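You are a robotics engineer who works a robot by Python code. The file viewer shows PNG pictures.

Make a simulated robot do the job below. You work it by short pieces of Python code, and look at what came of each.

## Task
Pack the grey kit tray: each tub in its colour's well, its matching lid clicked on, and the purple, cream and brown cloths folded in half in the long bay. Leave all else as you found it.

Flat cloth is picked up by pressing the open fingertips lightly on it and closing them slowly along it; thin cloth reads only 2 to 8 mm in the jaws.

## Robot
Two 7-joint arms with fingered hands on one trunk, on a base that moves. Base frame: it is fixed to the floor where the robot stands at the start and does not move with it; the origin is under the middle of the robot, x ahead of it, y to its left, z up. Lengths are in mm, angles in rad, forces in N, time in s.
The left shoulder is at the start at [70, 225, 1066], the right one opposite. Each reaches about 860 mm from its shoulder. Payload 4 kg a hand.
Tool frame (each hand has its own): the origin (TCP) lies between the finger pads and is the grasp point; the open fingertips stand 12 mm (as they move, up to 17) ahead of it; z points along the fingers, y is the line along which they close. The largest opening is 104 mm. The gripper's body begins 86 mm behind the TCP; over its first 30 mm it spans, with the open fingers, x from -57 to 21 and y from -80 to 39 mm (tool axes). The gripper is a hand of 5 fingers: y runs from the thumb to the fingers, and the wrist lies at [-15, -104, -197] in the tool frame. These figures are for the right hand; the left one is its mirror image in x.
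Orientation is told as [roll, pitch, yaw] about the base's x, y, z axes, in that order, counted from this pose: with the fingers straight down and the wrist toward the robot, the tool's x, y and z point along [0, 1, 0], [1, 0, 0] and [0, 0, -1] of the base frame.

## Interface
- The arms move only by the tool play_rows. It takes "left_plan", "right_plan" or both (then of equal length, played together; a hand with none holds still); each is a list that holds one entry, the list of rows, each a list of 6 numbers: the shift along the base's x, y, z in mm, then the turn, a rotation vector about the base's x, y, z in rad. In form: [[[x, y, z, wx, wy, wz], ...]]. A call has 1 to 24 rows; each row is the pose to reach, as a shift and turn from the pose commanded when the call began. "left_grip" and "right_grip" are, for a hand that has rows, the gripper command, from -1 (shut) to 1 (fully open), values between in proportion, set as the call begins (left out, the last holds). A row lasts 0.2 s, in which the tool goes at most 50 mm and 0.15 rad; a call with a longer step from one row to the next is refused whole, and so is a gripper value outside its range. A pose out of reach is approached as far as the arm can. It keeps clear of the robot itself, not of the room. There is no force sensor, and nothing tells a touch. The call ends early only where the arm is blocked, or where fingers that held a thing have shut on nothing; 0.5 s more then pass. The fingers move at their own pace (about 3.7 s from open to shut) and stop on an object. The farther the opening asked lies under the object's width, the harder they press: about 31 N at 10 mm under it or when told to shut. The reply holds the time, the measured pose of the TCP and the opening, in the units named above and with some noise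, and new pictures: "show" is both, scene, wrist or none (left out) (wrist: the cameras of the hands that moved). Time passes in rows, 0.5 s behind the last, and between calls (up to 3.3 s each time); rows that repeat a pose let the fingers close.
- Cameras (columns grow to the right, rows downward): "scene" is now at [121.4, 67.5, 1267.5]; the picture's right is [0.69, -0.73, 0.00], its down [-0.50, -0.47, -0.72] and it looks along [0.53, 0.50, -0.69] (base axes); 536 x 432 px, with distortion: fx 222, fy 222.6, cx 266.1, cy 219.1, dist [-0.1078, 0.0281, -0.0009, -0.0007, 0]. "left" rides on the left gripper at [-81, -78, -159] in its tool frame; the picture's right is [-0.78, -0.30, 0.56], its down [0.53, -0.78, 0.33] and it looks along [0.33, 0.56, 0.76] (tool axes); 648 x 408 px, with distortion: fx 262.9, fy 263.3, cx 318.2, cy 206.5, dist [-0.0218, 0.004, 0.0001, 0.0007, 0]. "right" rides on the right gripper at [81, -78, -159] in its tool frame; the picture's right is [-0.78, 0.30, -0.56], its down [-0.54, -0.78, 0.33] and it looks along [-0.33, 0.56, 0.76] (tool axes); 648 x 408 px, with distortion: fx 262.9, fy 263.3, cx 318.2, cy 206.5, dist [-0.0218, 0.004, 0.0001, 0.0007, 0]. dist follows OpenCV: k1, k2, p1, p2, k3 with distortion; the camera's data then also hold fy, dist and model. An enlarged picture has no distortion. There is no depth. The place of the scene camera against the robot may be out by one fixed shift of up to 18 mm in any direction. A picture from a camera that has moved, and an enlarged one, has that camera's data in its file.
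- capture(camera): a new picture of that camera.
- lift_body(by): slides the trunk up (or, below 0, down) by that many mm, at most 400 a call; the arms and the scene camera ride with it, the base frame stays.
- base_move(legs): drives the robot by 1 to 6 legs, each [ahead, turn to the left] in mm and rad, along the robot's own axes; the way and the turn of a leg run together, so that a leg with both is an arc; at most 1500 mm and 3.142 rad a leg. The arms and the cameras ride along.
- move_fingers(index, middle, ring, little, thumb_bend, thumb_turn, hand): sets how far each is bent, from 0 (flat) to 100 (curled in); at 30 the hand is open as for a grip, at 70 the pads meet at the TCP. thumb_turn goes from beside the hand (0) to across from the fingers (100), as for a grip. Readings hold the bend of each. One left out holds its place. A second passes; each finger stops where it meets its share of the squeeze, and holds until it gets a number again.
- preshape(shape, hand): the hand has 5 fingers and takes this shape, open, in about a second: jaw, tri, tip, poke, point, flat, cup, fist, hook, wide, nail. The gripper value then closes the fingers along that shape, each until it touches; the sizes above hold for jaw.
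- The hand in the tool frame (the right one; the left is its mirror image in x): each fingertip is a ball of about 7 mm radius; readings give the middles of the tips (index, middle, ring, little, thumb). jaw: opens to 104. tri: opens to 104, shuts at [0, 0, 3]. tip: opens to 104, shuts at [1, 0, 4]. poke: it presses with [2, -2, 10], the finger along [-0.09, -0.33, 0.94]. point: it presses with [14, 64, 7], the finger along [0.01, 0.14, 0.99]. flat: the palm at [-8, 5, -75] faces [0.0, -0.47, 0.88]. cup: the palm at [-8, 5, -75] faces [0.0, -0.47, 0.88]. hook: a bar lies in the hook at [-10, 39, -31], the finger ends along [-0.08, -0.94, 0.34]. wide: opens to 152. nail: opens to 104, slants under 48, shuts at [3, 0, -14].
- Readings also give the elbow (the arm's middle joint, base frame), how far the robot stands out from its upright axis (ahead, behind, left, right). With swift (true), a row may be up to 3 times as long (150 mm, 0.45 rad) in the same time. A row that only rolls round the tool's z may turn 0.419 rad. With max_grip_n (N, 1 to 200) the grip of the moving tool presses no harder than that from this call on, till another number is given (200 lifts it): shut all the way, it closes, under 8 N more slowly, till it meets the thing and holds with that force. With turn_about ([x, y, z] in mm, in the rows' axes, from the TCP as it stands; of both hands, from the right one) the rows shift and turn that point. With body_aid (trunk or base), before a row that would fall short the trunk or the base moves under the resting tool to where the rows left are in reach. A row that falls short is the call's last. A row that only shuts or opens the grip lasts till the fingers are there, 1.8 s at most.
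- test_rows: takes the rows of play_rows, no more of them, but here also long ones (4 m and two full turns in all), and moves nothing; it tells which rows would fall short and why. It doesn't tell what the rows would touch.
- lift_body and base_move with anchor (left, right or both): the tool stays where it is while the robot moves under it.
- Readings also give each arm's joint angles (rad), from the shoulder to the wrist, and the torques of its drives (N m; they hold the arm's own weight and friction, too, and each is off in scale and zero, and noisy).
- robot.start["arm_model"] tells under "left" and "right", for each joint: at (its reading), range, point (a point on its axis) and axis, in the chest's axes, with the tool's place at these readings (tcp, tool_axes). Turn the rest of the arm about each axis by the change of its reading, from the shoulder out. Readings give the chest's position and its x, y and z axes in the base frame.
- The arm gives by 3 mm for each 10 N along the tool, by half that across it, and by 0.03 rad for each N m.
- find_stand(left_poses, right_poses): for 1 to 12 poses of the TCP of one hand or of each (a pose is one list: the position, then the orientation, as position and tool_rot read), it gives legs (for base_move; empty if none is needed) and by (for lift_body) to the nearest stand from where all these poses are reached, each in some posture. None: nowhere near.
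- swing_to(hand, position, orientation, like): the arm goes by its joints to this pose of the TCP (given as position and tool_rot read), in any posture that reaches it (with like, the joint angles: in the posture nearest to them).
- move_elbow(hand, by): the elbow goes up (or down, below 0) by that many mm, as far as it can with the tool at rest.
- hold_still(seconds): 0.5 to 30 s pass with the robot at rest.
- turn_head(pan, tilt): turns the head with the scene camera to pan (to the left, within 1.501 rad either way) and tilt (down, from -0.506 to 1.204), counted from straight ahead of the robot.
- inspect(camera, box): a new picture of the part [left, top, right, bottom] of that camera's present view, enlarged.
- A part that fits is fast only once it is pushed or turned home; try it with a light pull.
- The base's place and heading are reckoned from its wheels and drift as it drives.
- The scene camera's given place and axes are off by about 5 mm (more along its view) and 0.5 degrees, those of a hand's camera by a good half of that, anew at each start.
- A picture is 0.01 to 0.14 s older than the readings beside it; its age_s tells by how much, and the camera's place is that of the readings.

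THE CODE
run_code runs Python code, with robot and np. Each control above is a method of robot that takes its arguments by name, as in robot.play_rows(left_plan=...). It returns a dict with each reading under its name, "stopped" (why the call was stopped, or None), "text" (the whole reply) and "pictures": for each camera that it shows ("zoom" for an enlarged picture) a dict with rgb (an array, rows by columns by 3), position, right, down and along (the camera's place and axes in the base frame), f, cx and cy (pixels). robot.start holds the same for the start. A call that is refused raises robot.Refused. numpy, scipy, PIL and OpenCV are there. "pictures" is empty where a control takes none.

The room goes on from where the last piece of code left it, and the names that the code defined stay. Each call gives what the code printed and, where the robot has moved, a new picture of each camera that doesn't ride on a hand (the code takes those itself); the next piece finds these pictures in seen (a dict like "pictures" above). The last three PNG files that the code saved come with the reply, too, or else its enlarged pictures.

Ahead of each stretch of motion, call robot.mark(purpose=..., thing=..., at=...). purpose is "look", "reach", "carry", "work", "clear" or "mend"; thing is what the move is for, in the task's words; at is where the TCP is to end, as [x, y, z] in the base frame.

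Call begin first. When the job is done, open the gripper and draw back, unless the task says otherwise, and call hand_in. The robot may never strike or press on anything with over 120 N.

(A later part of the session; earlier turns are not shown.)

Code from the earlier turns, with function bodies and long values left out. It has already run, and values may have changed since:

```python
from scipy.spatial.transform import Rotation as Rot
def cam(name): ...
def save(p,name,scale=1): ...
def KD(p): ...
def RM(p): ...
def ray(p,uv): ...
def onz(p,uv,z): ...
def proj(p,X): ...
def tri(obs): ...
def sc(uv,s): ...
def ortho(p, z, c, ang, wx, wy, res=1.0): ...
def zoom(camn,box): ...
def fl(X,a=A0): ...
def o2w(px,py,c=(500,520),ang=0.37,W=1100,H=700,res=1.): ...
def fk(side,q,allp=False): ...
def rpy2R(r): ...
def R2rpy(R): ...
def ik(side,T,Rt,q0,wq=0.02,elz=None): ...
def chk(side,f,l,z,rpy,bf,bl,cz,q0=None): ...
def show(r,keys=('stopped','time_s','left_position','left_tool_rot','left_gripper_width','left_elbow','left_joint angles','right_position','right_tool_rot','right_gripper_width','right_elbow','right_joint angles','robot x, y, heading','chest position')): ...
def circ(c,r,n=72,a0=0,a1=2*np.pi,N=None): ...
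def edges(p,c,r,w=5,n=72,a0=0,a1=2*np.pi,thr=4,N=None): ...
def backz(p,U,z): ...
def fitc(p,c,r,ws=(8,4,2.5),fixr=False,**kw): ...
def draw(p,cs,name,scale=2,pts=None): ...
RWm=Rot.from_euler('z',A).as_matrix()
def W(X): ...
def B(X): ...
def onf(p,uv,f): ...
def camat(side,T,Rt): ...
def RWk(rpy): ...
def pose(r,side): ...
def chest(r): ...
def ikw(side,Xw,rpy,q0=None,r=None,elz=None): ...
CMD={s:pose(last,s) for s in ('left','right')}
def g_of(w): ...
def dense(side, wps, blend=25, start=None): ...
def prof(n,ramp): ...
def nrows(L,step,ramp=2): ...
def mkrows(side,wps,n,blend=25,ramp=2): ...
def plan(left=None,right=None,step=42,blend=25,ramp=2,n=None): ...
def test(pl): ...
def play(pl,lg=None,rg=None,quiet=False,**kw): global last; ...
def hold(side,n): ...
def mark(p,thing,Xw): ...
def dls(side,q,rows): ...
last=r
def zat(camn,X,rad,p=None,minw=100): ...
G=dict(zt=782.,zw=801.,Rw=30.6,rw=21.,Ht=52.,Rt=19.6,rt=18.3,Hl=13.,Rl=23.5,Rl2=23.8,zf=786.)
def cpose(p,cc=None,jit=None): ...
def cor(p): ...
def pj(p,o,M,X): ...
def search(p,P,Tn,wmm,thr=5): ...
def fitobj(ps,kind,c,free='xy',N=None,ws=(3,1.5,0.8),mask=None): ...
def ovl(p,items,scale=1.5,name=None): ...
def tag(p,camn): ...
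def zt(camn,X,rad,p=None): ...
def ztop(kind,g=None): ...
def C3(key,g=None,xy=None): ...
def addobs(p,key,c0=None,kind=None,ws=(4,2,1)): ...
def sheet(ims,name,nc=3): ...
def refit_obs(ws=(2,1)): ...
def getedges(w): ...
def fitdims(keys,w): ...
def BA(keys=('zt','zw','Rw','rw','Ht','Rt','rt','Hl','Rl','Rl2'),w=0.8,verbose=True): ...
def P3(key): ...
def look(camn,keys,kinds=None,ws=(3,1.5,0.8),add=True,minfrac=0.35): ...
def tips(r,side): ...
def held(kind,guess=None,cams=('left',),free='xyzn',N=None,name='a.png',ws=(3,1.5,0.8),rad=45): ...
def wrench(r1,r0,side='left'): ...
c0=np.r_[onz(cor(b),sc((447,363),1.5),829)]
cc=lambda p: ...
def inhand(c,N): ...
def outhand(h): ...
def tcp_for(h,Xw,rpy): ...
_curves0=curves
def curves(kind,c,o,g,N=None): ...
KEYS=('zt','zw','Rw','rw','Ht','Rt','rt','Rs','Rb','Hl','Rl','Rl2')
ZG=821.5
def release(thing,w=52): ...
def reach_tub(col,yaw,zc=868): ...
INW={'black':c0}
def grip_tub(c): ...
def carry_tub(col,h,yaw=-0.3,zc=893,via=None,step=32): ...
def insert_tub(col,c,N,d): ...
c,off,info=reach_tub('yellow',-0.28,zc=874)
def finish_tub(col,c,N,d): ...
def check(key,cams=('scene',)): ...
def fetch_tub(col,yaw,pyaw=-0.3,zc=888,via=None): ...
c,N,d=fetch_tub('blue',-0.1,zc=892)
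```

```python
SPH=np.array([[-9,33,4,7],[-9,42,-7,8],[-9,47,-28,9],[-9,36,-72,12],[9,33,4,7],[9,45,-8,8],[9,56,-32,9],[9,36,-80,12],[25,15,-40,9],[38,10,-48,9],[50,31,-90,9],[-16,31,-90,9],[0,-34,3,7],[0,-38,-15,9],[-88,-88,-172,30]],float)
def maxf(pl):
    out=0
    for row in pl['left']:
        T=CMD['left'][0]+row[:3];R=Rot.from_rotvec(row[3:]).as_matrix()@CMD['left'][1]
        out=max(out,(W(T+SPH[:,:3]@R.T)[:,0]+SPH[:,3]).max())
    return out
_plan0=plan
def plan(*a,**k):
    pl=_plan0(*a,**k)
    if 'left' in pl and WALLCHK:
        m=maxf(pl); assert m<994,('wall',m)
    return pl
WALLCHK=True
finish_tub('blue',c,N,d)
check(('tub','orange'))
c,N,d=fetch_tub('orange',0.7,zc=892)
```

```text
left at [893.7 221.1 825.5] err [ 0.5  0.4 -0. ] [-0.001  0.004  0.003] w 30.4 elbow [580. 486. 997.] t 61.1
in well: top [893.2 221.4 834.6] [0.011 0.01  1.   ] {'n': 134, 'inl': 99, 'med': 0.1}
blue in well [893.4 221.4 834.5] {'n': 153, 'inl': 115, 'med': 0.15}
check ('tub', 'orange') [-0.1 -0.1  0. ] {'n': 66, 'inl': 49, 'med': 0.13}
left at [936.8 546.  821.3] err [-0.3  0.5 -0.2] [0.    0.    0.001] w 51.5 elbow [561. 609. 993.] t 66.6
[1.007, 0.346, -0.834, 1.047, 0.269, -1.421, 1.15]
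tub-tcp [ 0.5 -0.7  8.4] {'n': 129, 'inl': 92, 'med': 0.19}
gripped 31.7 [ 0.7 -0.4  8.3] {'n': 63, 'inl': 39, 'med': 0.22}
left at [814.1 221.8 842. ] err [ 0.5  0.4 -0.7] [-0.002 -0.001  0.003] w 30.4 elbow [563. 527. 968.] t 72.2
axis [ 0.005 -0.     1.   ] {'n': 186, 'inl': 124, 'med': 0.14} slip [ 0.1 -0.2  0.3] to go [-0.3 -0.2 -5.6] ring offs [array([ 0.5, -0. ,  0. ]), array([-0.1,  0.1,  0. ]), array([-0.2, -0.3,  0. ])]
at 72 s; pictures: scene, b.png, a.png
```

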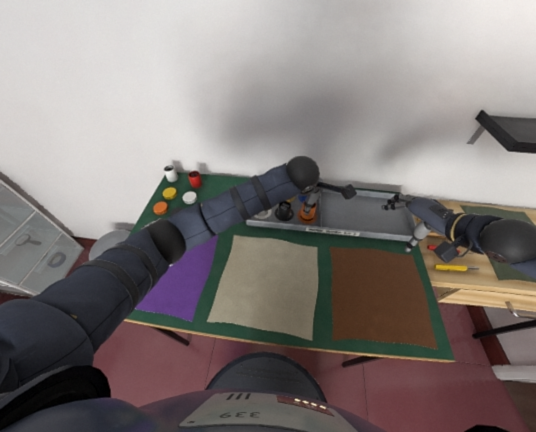

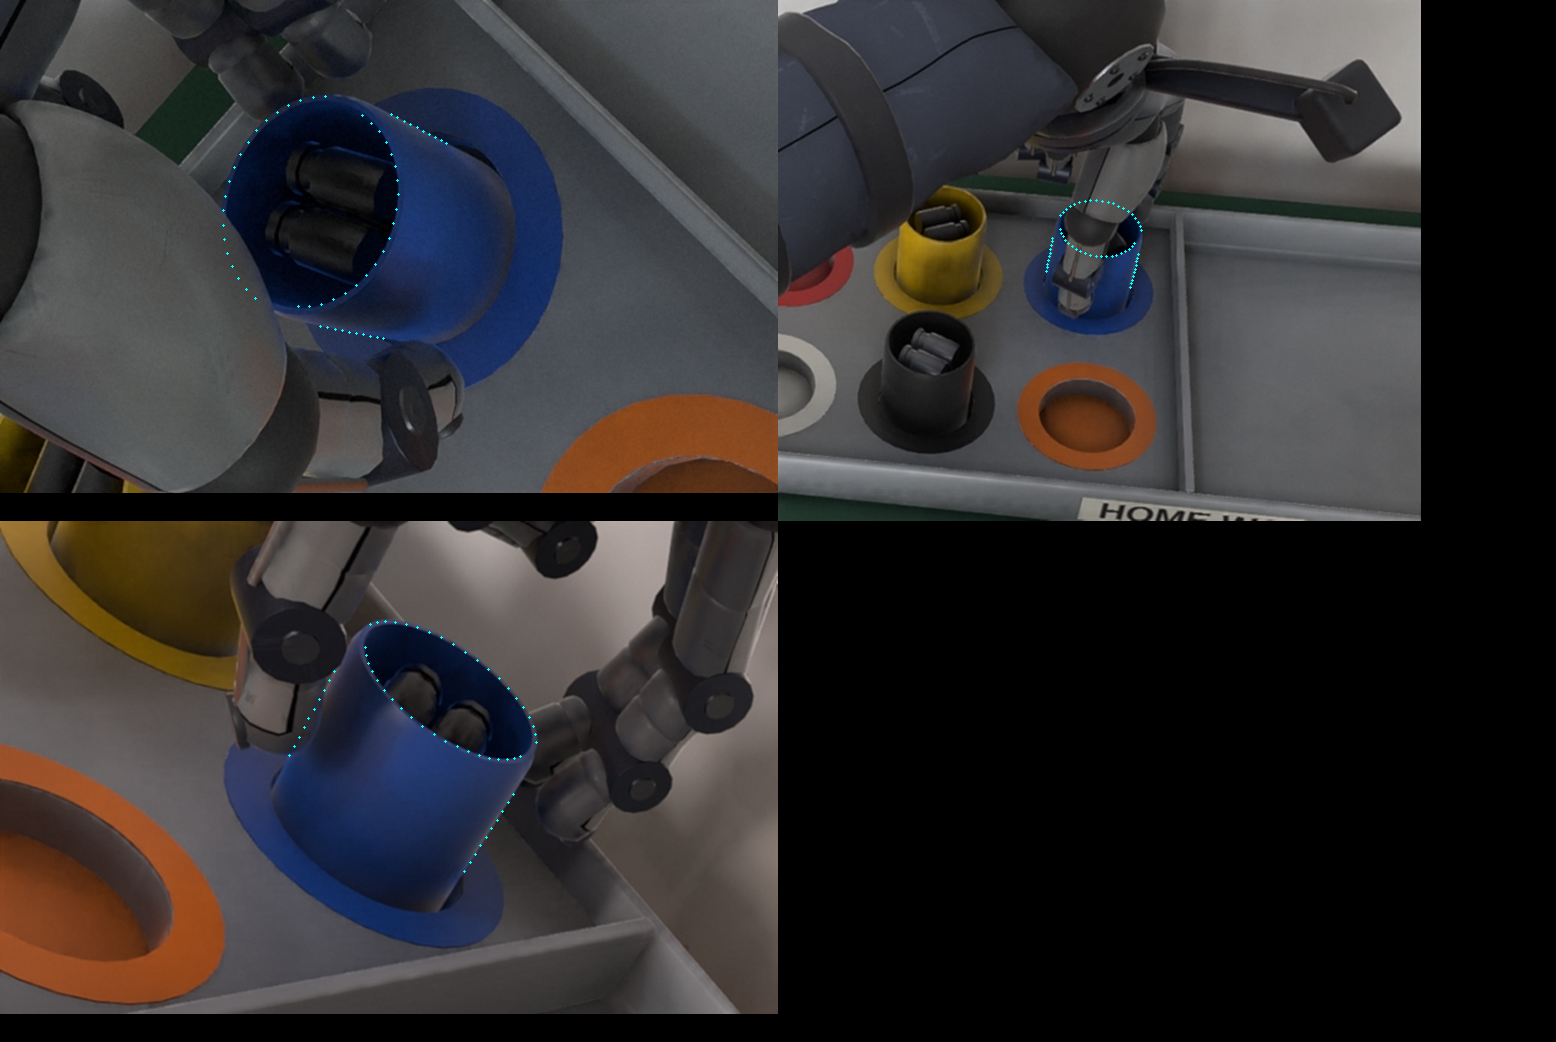

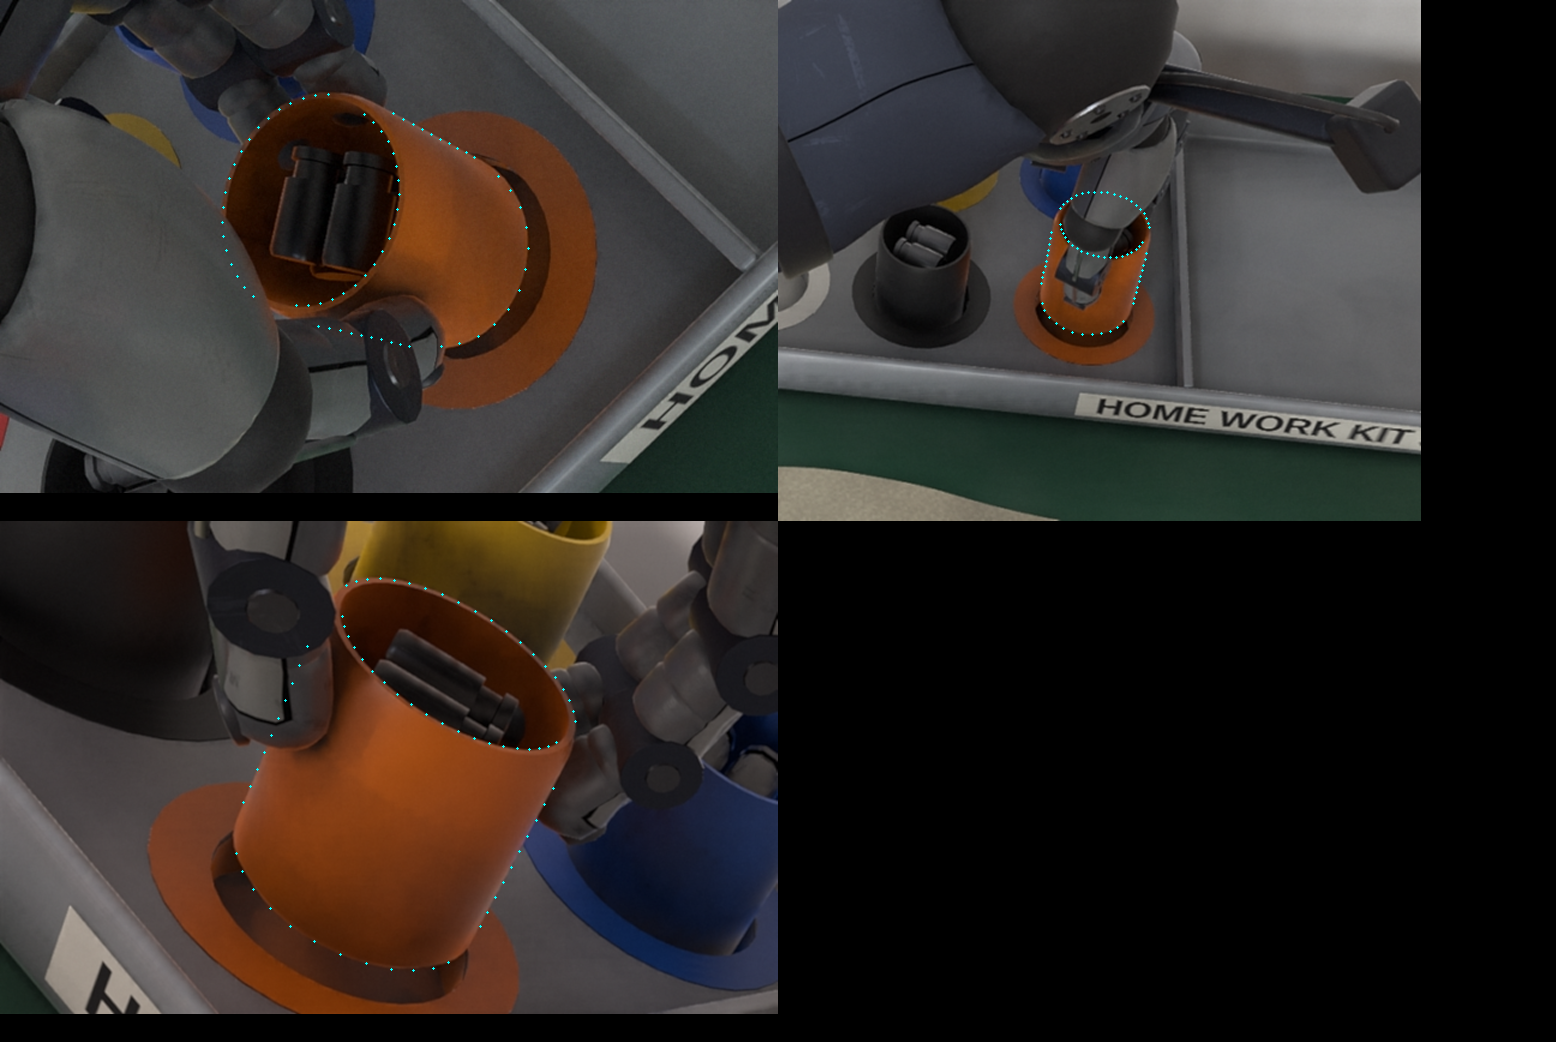

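```python
finish_tub('orange',c,N,d)
check(('tub','red'))
c,N,d=fetch_tub('red',0.15,pyaw=-0.15,zc=880)
```

```text
left at [813.6 221.2 826.1] err [ 0.3  0.  -0. ] [-0.002 -0.001  0.003] w 30.4 elbow [559. 526. 961.] t 73.2
in well: top [813.7 220.3 834.5] [0.02  0.006 1.   ] {'n': 147, 'inl': 119, 'med': 0.12}
orange in well [813.3 219.8 834.3] {'n': 159, 'inl': 115, 'med': 0.16}
check ('tub', 'red') [-0. -0.  0.] {'n': 72, 'inl': 54, 'med': 0.15}
left at [923.1 619.7 820.8] err [ 0.1  0.6 -0.7] [-0.004 -0.003 -0.005] w 52.1 elbow [516. 692. 996.] t 78.9
[0.923, 0.623, -0.77, 1.168, 0.663, -1.094, 0.489]
tub-tcp [ 0.  -0.8  8.9] {'n': 129, 'inl': 89, 'med': 0.16}
gripped 32.3 [-0.3 -0.8  8.7] {'n': 59, 'inl': 39, 'med': 0.12}
left at [893.4 366.1 842.1] err [-0.2  0.4 -0.2] [-0.004  0.001  0.002] w 32.0 elbow [560. 595. 983.] t 84.0
axis [-0.009 -0.001  1.   ] {'n': 187, 'inl': 127, 'med': 0.14} slip [-0.4 -0.2  1. ] to go [ 0.2 -0.4 -6.7] ring offs [array([0.3, 0. , 0. ]), array([-0.2,  0.1,  0. ]), array([-0.1, -0.4,  0. ])]
at 84 s; pictures: scene, b.png, a.png
```

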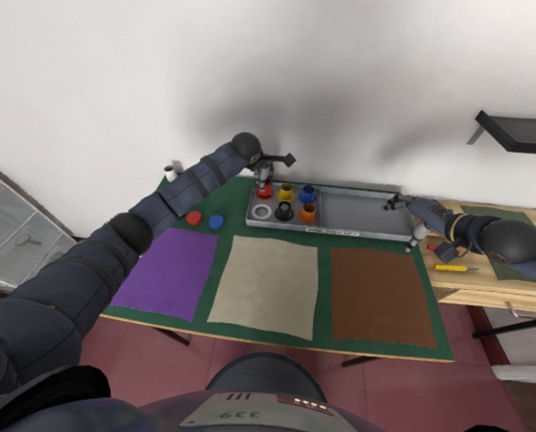

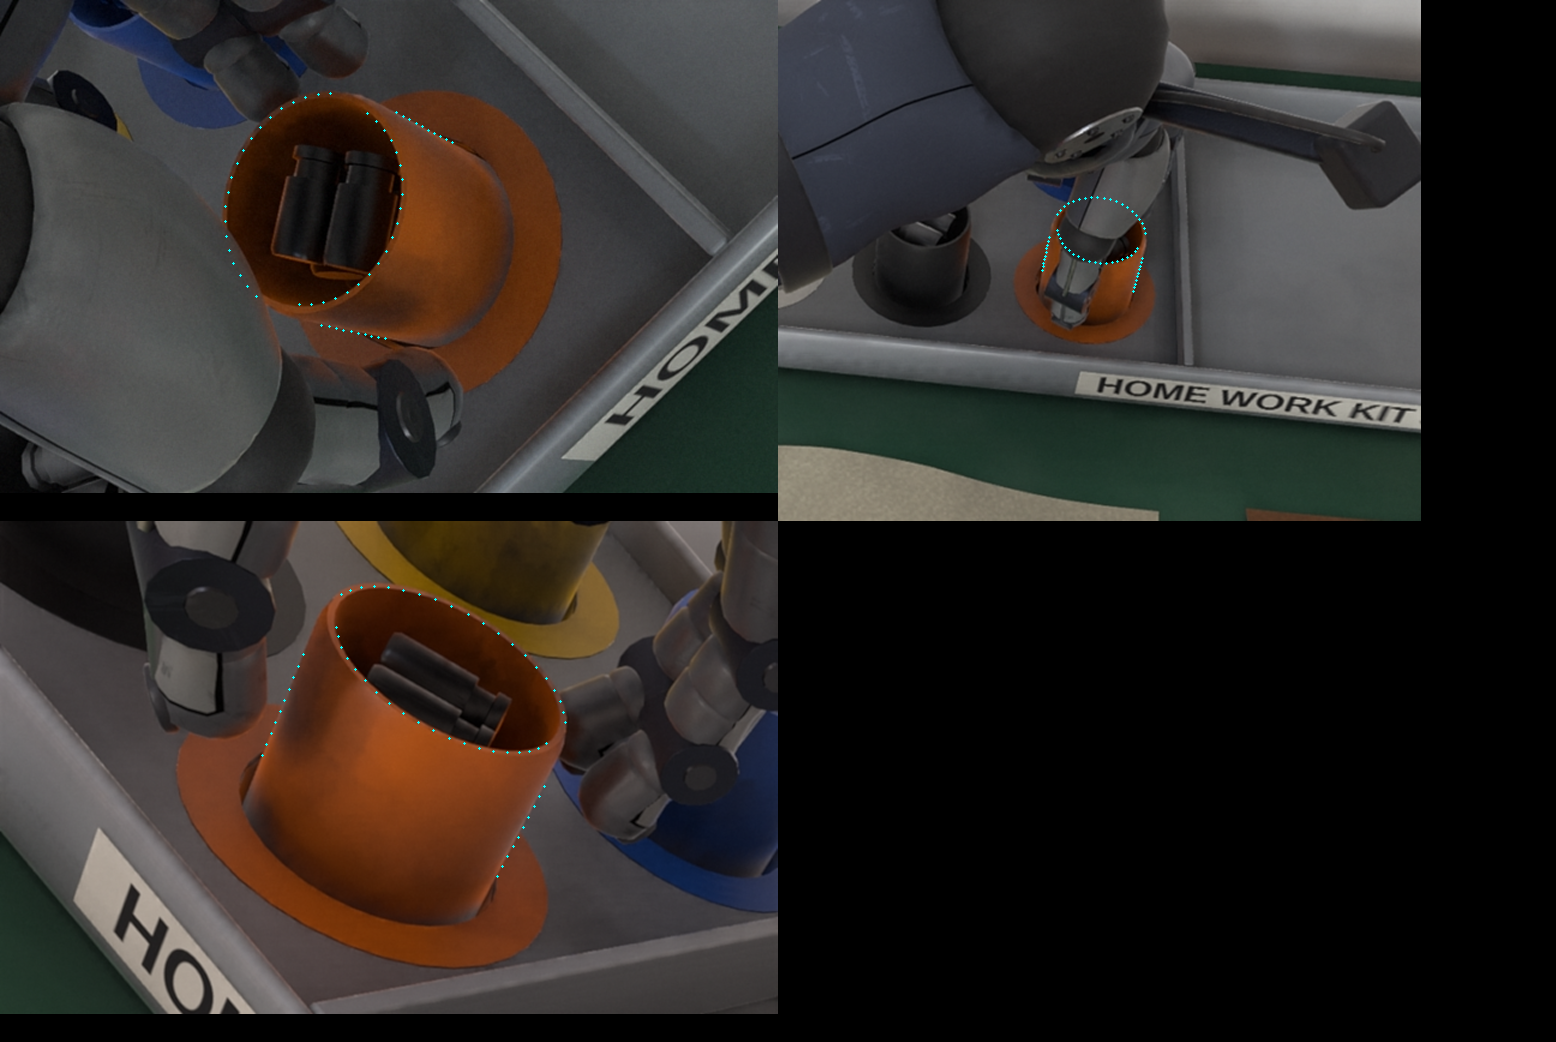

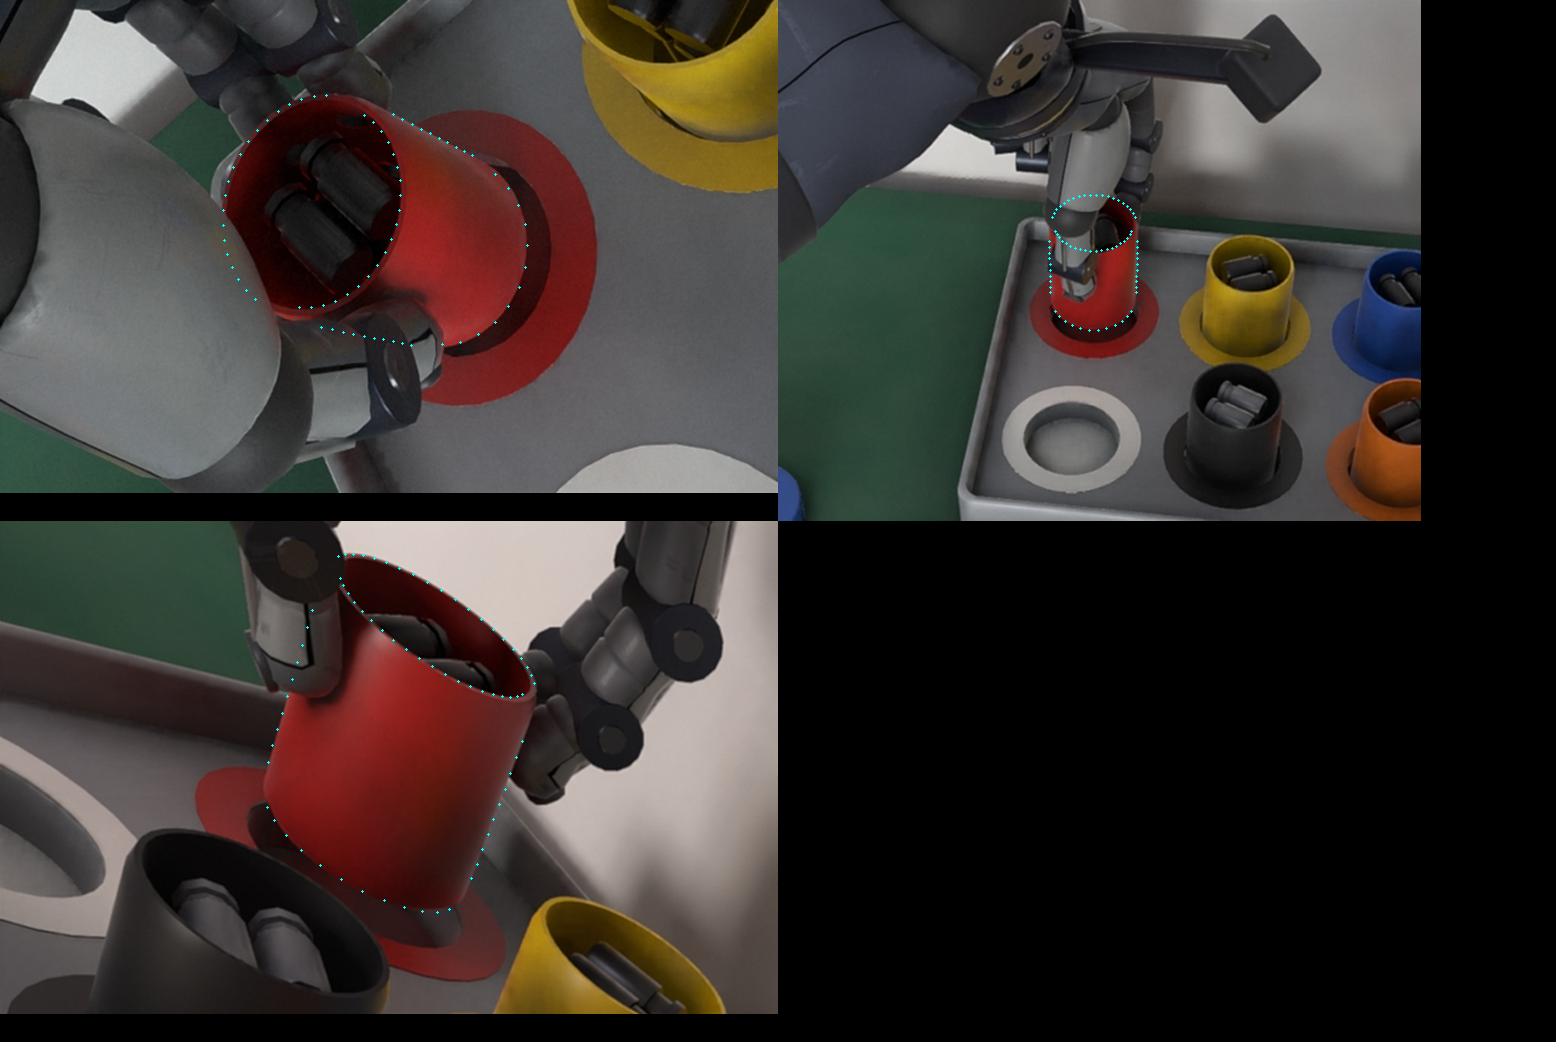

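```python
finish_tub('red',c,N,d)
check(('tub','white'))
c,N,d=fetch_tub('white',0.88,pyaw=-0.15,zc=880)
```

```text
left at [893.9 365.6 825. ] err [0.1 0.4 0.4] [-0.004  0.001  0.002] w 32.0 elbow [556. 593. 977.] t 85.0
in well: top [893.  364.6 834.8] [0.003 0.005 1.   ] {'n': 148, 'inl': 109, 'med': 0.14}
red in well [893.  364.5 834.7] {'n': 157, 'inl': 117, 'med': 0.12}
check ('tub', 'white') [-0.  0.  0.] {'n': 72, 'inl': 53, 'med': 0.13}
left at [944.  722.3 820.6] err [-0.1  0.2 -0.9] [-0.002  0.002  0.   ] w 51.8 elbow [ 555.  656. 1023.] t 90.5
[1.079, 0.496, -0.766, 0.756, 0.344, -1.232, 1.031]
tub-tcp [ 0.  -0.3  9.1] {'n': 126, 'inl': 82, 'med': 0.18}
gripped 33.0 [-0.  -0.6  8.7] {'n': 58, 'inl': 37, 'med': 0.16}
left at [813.2 364.8 842.1] err [-0.5 -0.1 -0.2] [-0.003  0.002 -0.001] w 32.3 elbow [529. 635. 962.] t 96.3
axis [ 0.006 -0.011  1.   ] {'n': 147, 'inl': 116, 'med': 0.12} slip [ 0.9 -0.3  0.4] to go [-0.1 -0.2 -6.2] ring offs [array([0.4, 0.1, 0. ]), array([-0.1, -0. ,  0. ]), array([0.1, 0. , 0. ])]
at 96 s; pictures: scene, b.png, a.png
```

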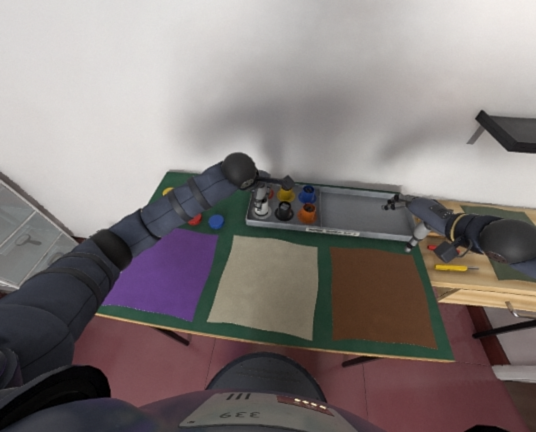

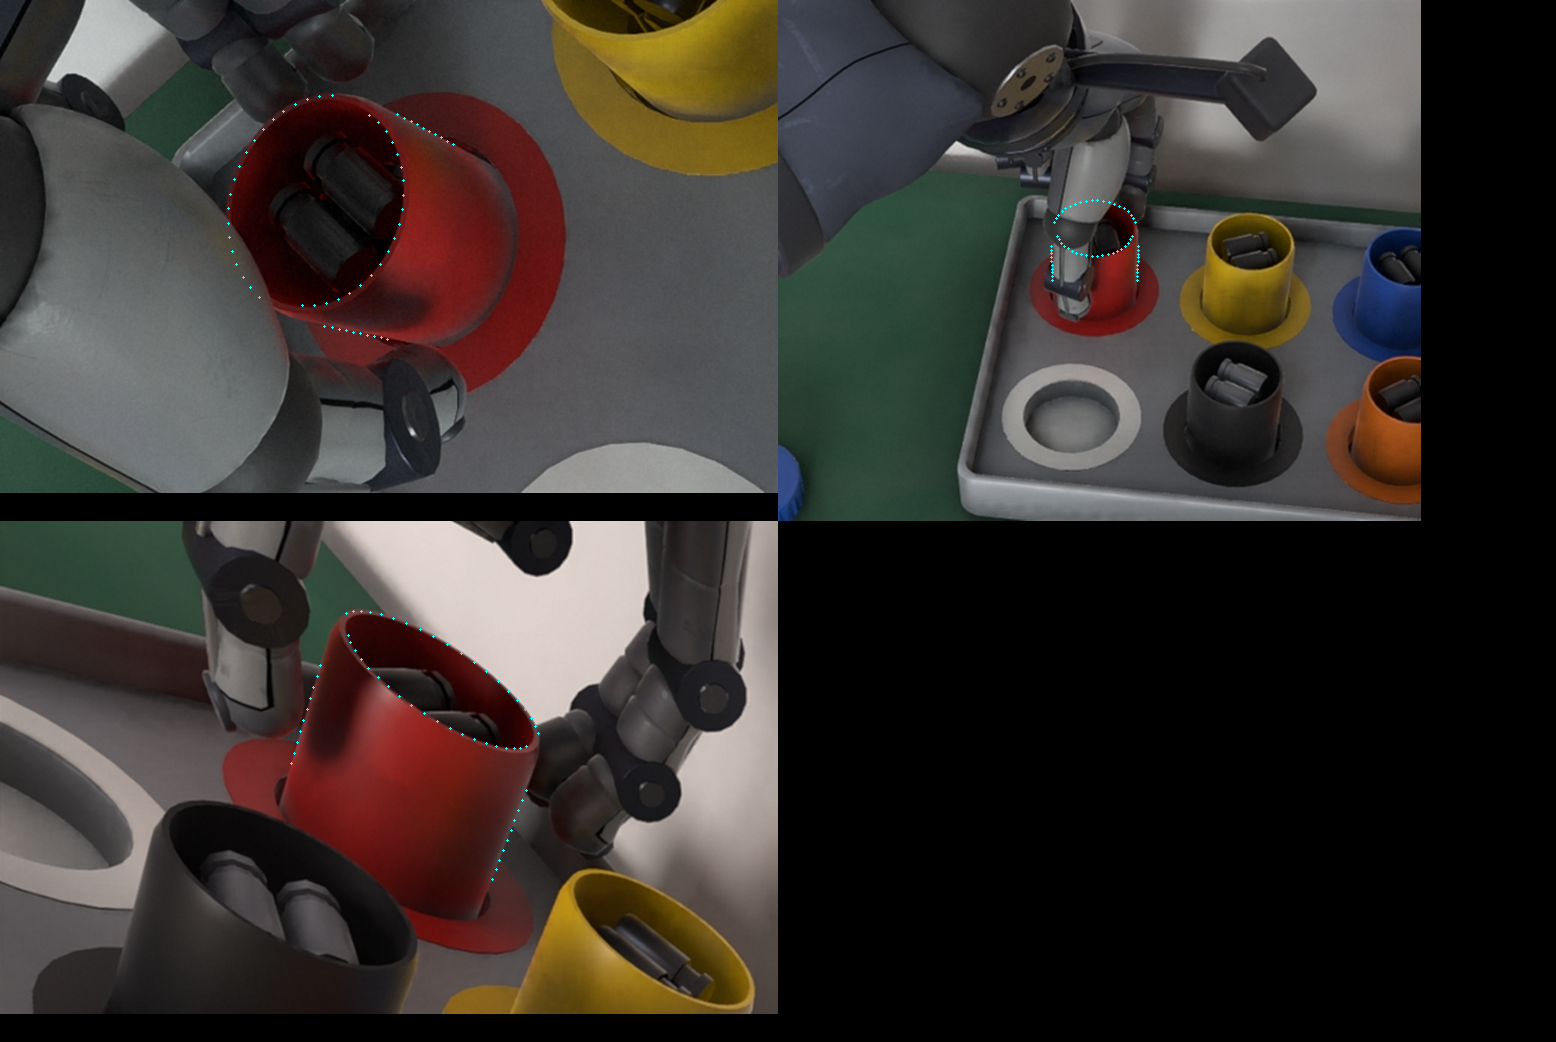

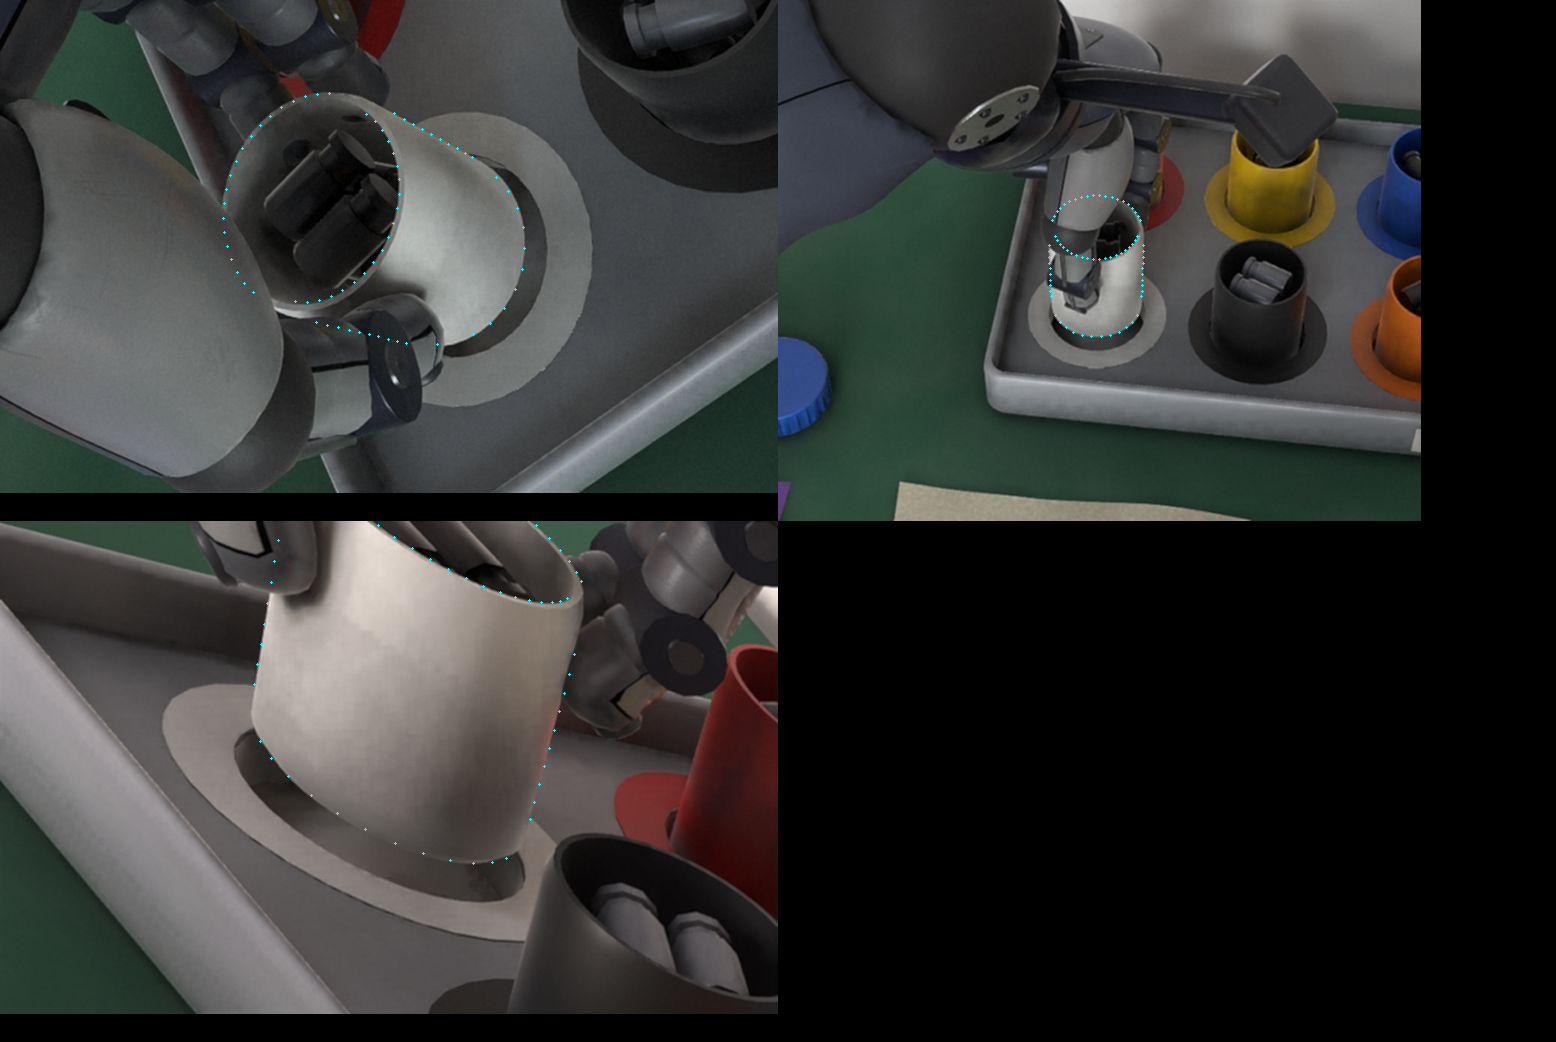

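```python
assert np.hypot(*d[:2])<3
c,N=insert_tub('white',c,N,d); assert c[2]<835.6
release('white tub',w=58)
c,N,info,ps=held('tubw',c,('left','scene','right'),free='xyz',name='b.png'); print('white in well',W(c).round(1),info); INW['white']=c
check(('lid','blue'))
ZL=793.0
def reach_lid(col,yaw,zc=866,zlow=835):
    t=P3(('lid',col)); now=W(CMD['left'][0]); rpy=[0,0,yaw]
    mark('reach',col+' lid',[t[0],t[1],ZL])
    u=(t-now)[:2]; L=np.linalg.norm(u); u/=L; k=min(max((440-now[1])/u[1],20),L-30)
    pl=plan(left=[([now[0],now[1],zc],None),([now[0]+u[0]*k,now[1]+u[1]*k,zc],None if k<60 else [0,0,(R2rpy(RWm.T@CMD['left'][1])[2]*(1-k/L)+yaw*k/L)]),([t[0],t[1],zlow],rpy),([t[0],t[1],ZL],rpy)],step=32,blend=[14,30,16],ramp=3)
    tr=robot.test_rows(left_plan=[pl['left'].tolist()]); assert 'every row' in tr['text'],tr['text']
    r=play(pl); print(r['left_joint angles'],r['left_fingertips'])
    c,N,info,ps=held('lid',C3(('lid',col)),('left','scene'),free='xy'); off=W(c-pose(last,'left')[0]); print('lid-tcp',off.round(1),info)
    return c,off,info
c,off,info=reach_lid('blue',-0.35)
```

```text
left at [814.1 365.2 825.4] err [0.5 0.5 0.3] [-0.003  0.     0.   ] w 32.7 elbow [524. 634. 955.] t 97.4
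in well: top [814.2 365.1 834.8] [-0.006 -0.006  1.   ] {'n': 132, 'inl': 101, 'med': 0.14}
white in well [813.8 364.8 834.8] {'n': 143, 'inl': 111, 'med': 0.13}
check ('lid', 'blue') [-0.1  0.   0. ] {'n': 58, 'inl': 55, 'med': 0.09}
left at [761.4 500.  792.6] err [-0.2  0.2 -0.4] [0.    0.    0.002] w 57.4 elbow [431. 750. 974.] t 101.8
[0.632, 0.857, -0.853, 1.862, 0.738, -1.065, 0.468] [[-7.8, 36.5, 3.7], [9.1, 35.3, 3.9], [24.9, -7.1, -55.0], [37.2, -8.1, -61.9], [-0.3, -37.0, 3.4]]
lid-tcp [ 0.8 -0.6  0. ] {'n': 97, 'inl': 59, 'med': 0.18}
at 102 s; pictures: scene, b.png, a.png
```

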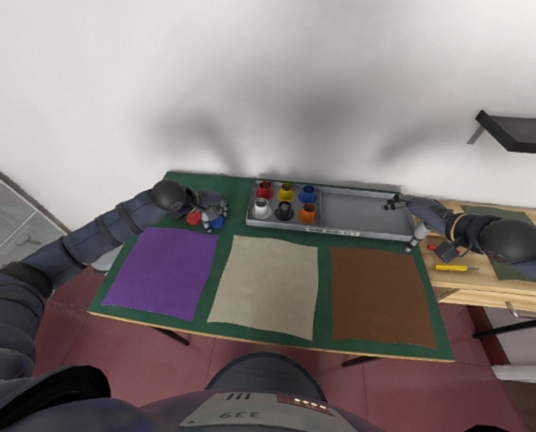

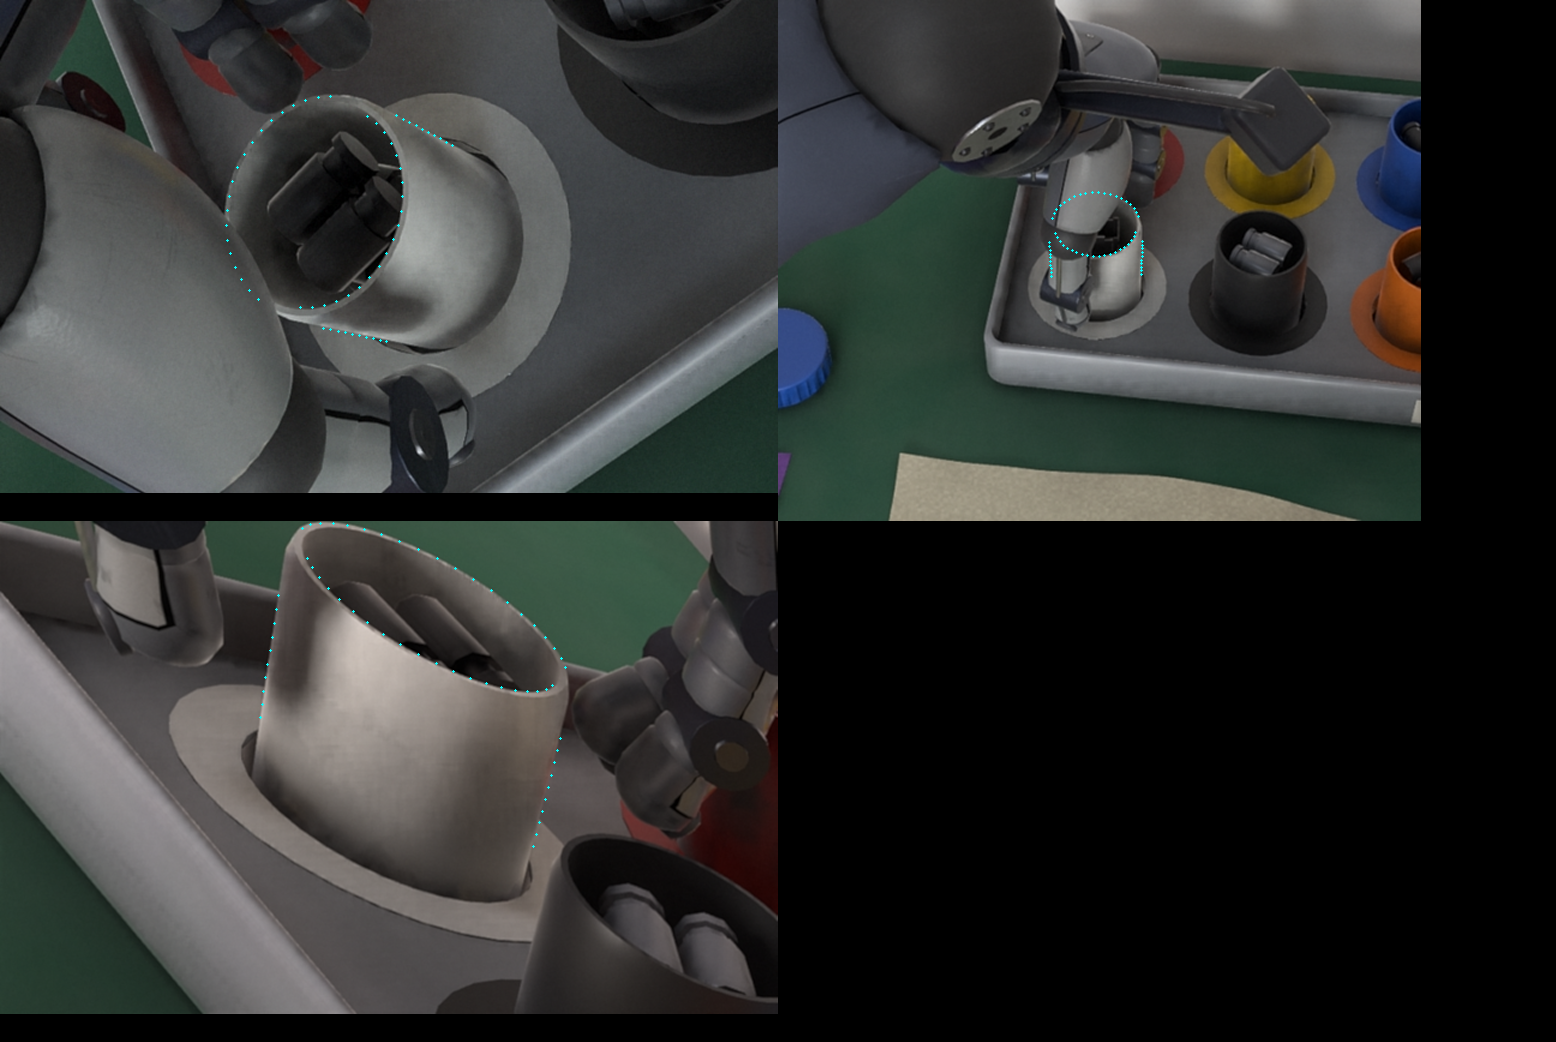

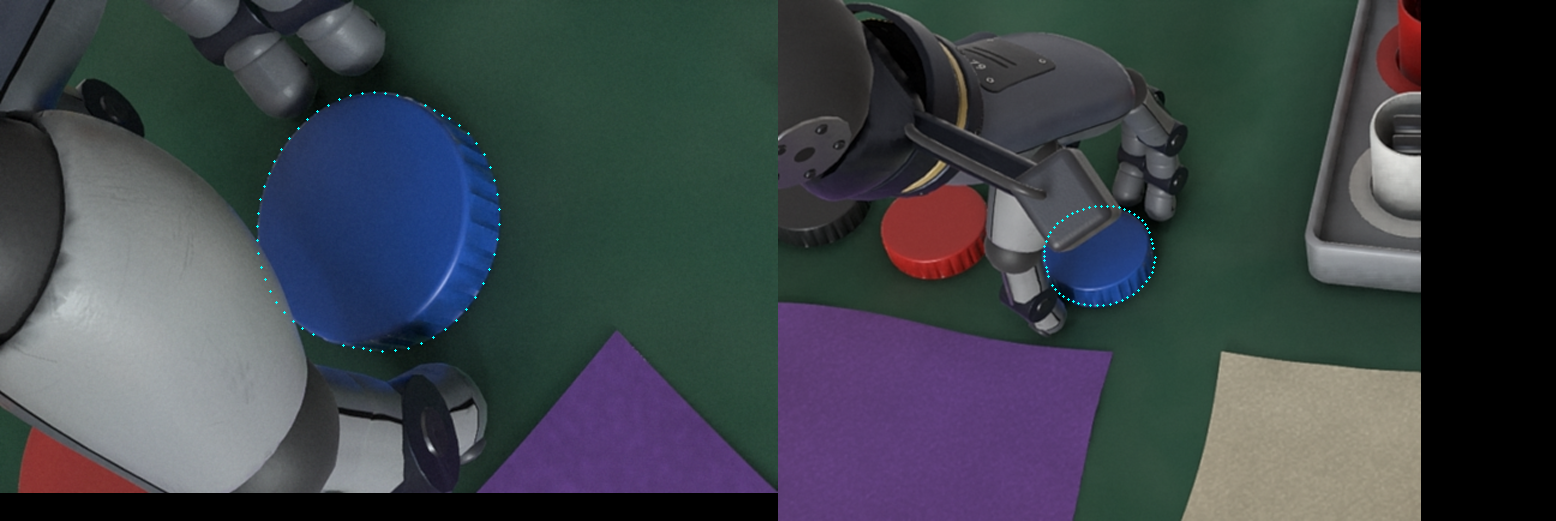

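```python
def grip_lid(c,off):
    r=play({'left':np.array([[0,0,min(0,792.0-W(pose(last,'left')[0])[2]),0,0,0.]])},quiet=True) if False else None
    r=play(hold('left',1),lg=0,max_grip_n=28); print(r['left_fingertips'])
    if r['left_gripper_width']>44: r=play(hold('left',1)); print(r['left_fingertips'])
    assert 33<r['left_gripper_width']<44
    c,N,info,ps=held('lid',c,('left','scene'),free='xyz'); print('gripped',W(c).round(1),W(c-pose(last,'left')[0]).round(1),info)
    return inhand(c,np.array([0,0,1.]))
def carry_lid(col,h,yaw=-0.3,zc=868):
    w_=W(INW[col]); rpy=[0,0,yaw]; now=W(CMD['left'][0])
    X=tcp_for(h,[w_[0],w_[1],834.6+G['Hl']+5],rpy)
    mark('carry',col+' lid',X-[0,0,15])
    u=(X-now)[:2]; L=np.linalg.norm(u); u/=L; k=min(max((450-now[1])/u[1],20),L-30); y0=R2rpy(RWm.T@CMD['left'][1])[2]
    wp=[([now[0],now[1],835],None),([now[0]+u[0]*k,now[1]+u[1]*k,zc],[0,0,y0*(1-k/L)+yaw*k/L]),([X[0],X[1],zc],rpy),(X,rpy)]
    pl=plan(left=wp,step=32,blend=[20,30,12],ramp=3)
    tr=robot.test_rows(left_plan=[pl['left'].tolist()]); assert 'every row' in tr['text'],tr['text']
    r=play(pl); print(r['left_fingertips']); g_,N_=outhand(h)
    c,N,info,ps=held('lid',g_,('left','scene','right'),free='xyzn',N=N_)
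    d=w_-W(c-N*G['Hl']); print('axis',W(N),info,'slip',W(c-g_).round(1),'to go',d.round(1))
    return c,N,d,ps
HH=grip_lid(c,off)
c,N,d,ps=carry_lid('blue',HH)
```

```text
left at [761.2 500.3 792.5] err [-0.4  0.5 -0.5] [0.    0.    0.002] w 34.6 elbow [431. 750. 975.] t 103.3
[[-8.6, 25.6, 4.0], [10.5, 24.6, 2.8], [23.8, -7.0, -60.4], [36.1, -6.8, -66.3], [-0.5, -26.5, 3.5]]
gripped [762.  500.5 793.2] [0.8 0.2 0.7] {'n': 83, 'inl': 51, 'med': 0.17}
left at [892.8 221.5 849.6] err [ 0.2  0.3 -0.9] [ 0.003  0.001 -0.005] w 34.3 elbow [ 587.  491. 1007.] t 106.8
[[-7.7, 24.7, 3.8], [10.5, 24.6, 2.8], [24.7, -4.3, -66.1], [36.9, -5.0, -71.0], [1.0, -26.8, 3.3]]
axis [ 0.    -0.039  0.999] {'n': 125, 'inl': 92, 'med': 0.14} slip [-0.5  0.   0.6] to go [ 0.3 -0.8 -4.8]
at 107 s; pictures: scene, a.png
```

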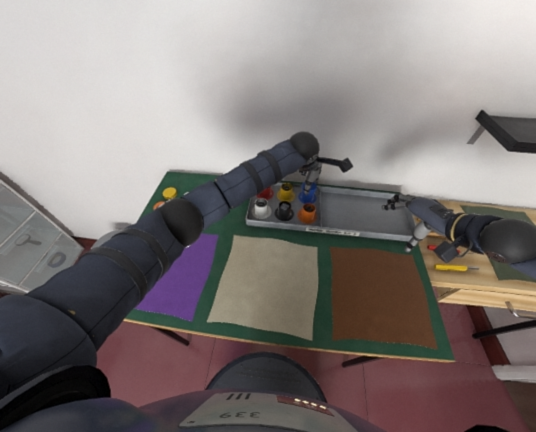

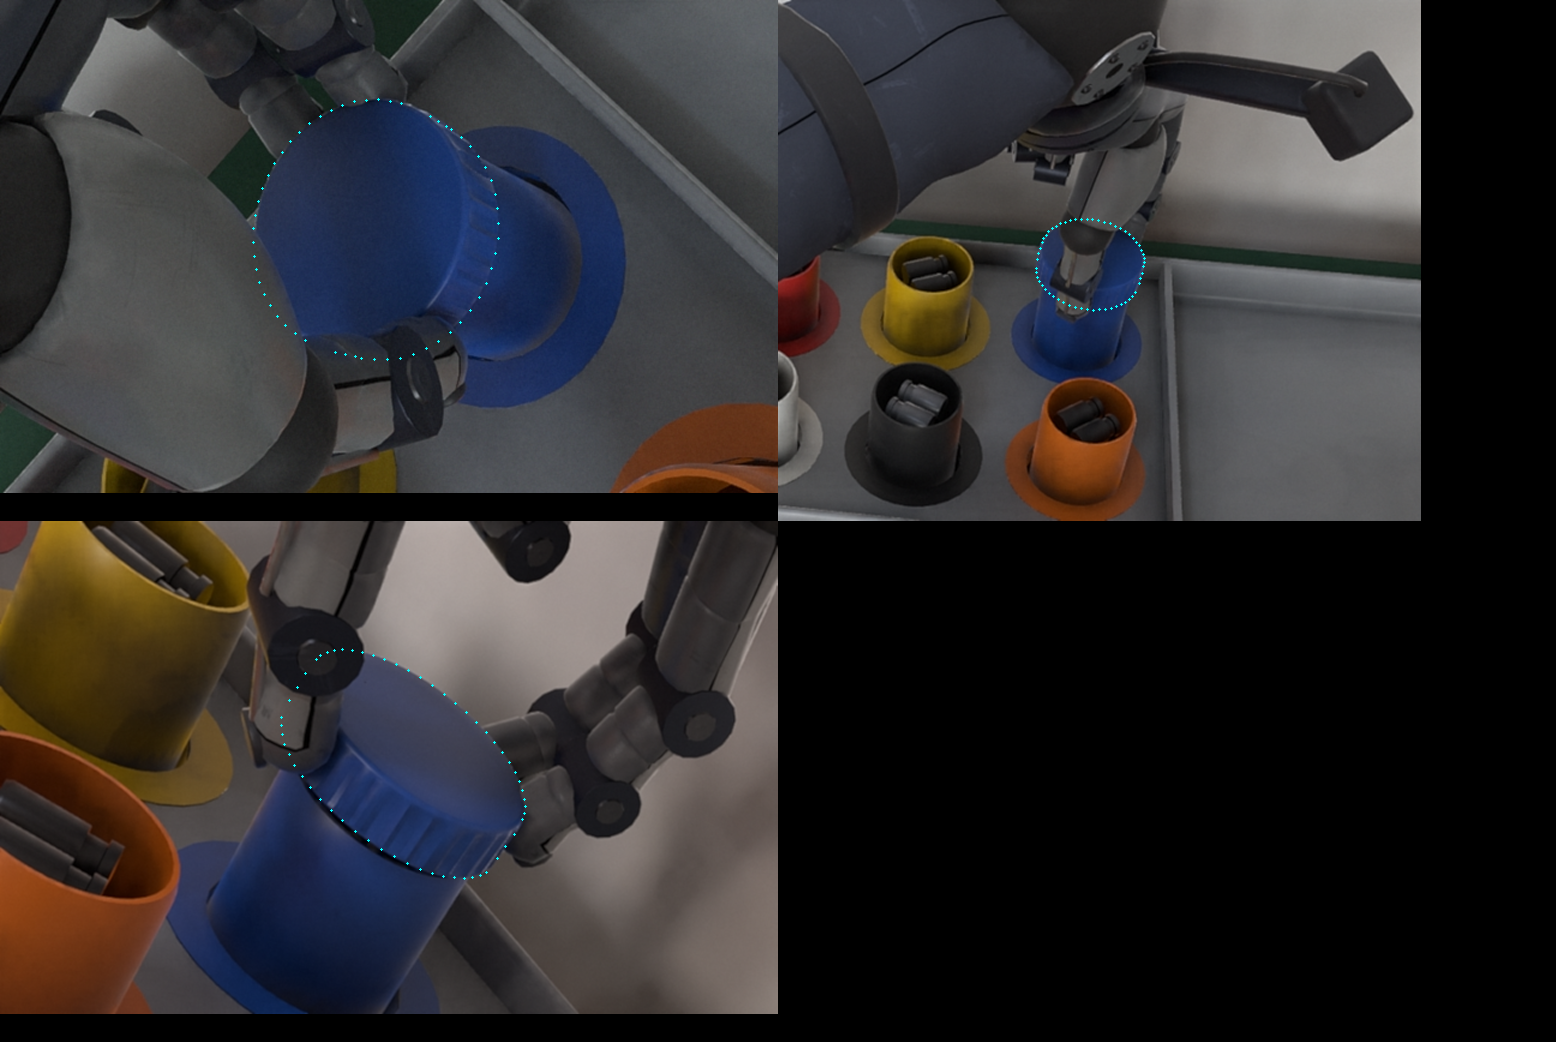

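```python
def alignpose(c,N,target):
    Rc_=Rot.align_vectors([[0,0,1]],[N])[0].as_matrix()
    return W(target+Rc_@(CMD['left'][0]-c)),Rc_@CMD['left'][1]
tgt=np.r_[INW['blue'][:2],c[2]-2.5]
X1,R1=alignpose(c,N,tgt); HH=inhand(c,N); r_free=last
mark('work','blue lid',X1+[0,0,836.5-tgt[2]])
r=play(plan(left=[(X1,R1),(X1+[0,0,836.5-tgt[2]],R1)],step=5,blend=1,ramp=1)); print(r['left_fingertips'],wrench(r,r_free))
g_,N_=outhand(HH)
c,N,info,ps=held('lid',g_,('left','scene','right'),free='xyzn',N=N_); print(W(c).round(1),W(N),info,'slip',W(c-g_).round(1))
```

```text
left at [892.8 221.1 837.1] err [-0.   0.3  1. ] [ 0.002 -0.006  0.002] w 34.3 elbow [582. 495. 998.] t 108.3
[[-8.7, 23.8, 4.5], [9.2, 26.2, 3.4], [24.7, -4.3, -66.1], [36.9, -5.0, -71.0], [1.0, -26.8, 3.3]] (array([-1.9,  2.7,  3.7]), array([-0.23, -0.13, -0.07]))
[893.4 221.1 838.1] [ 0.001 -0.005  1.   ] {'n': 121, 'inl': 81, 'med': 0.2} slip [ 0.2 -0.3 -0.3]
at 109 s; pictures: scene, a.png
```

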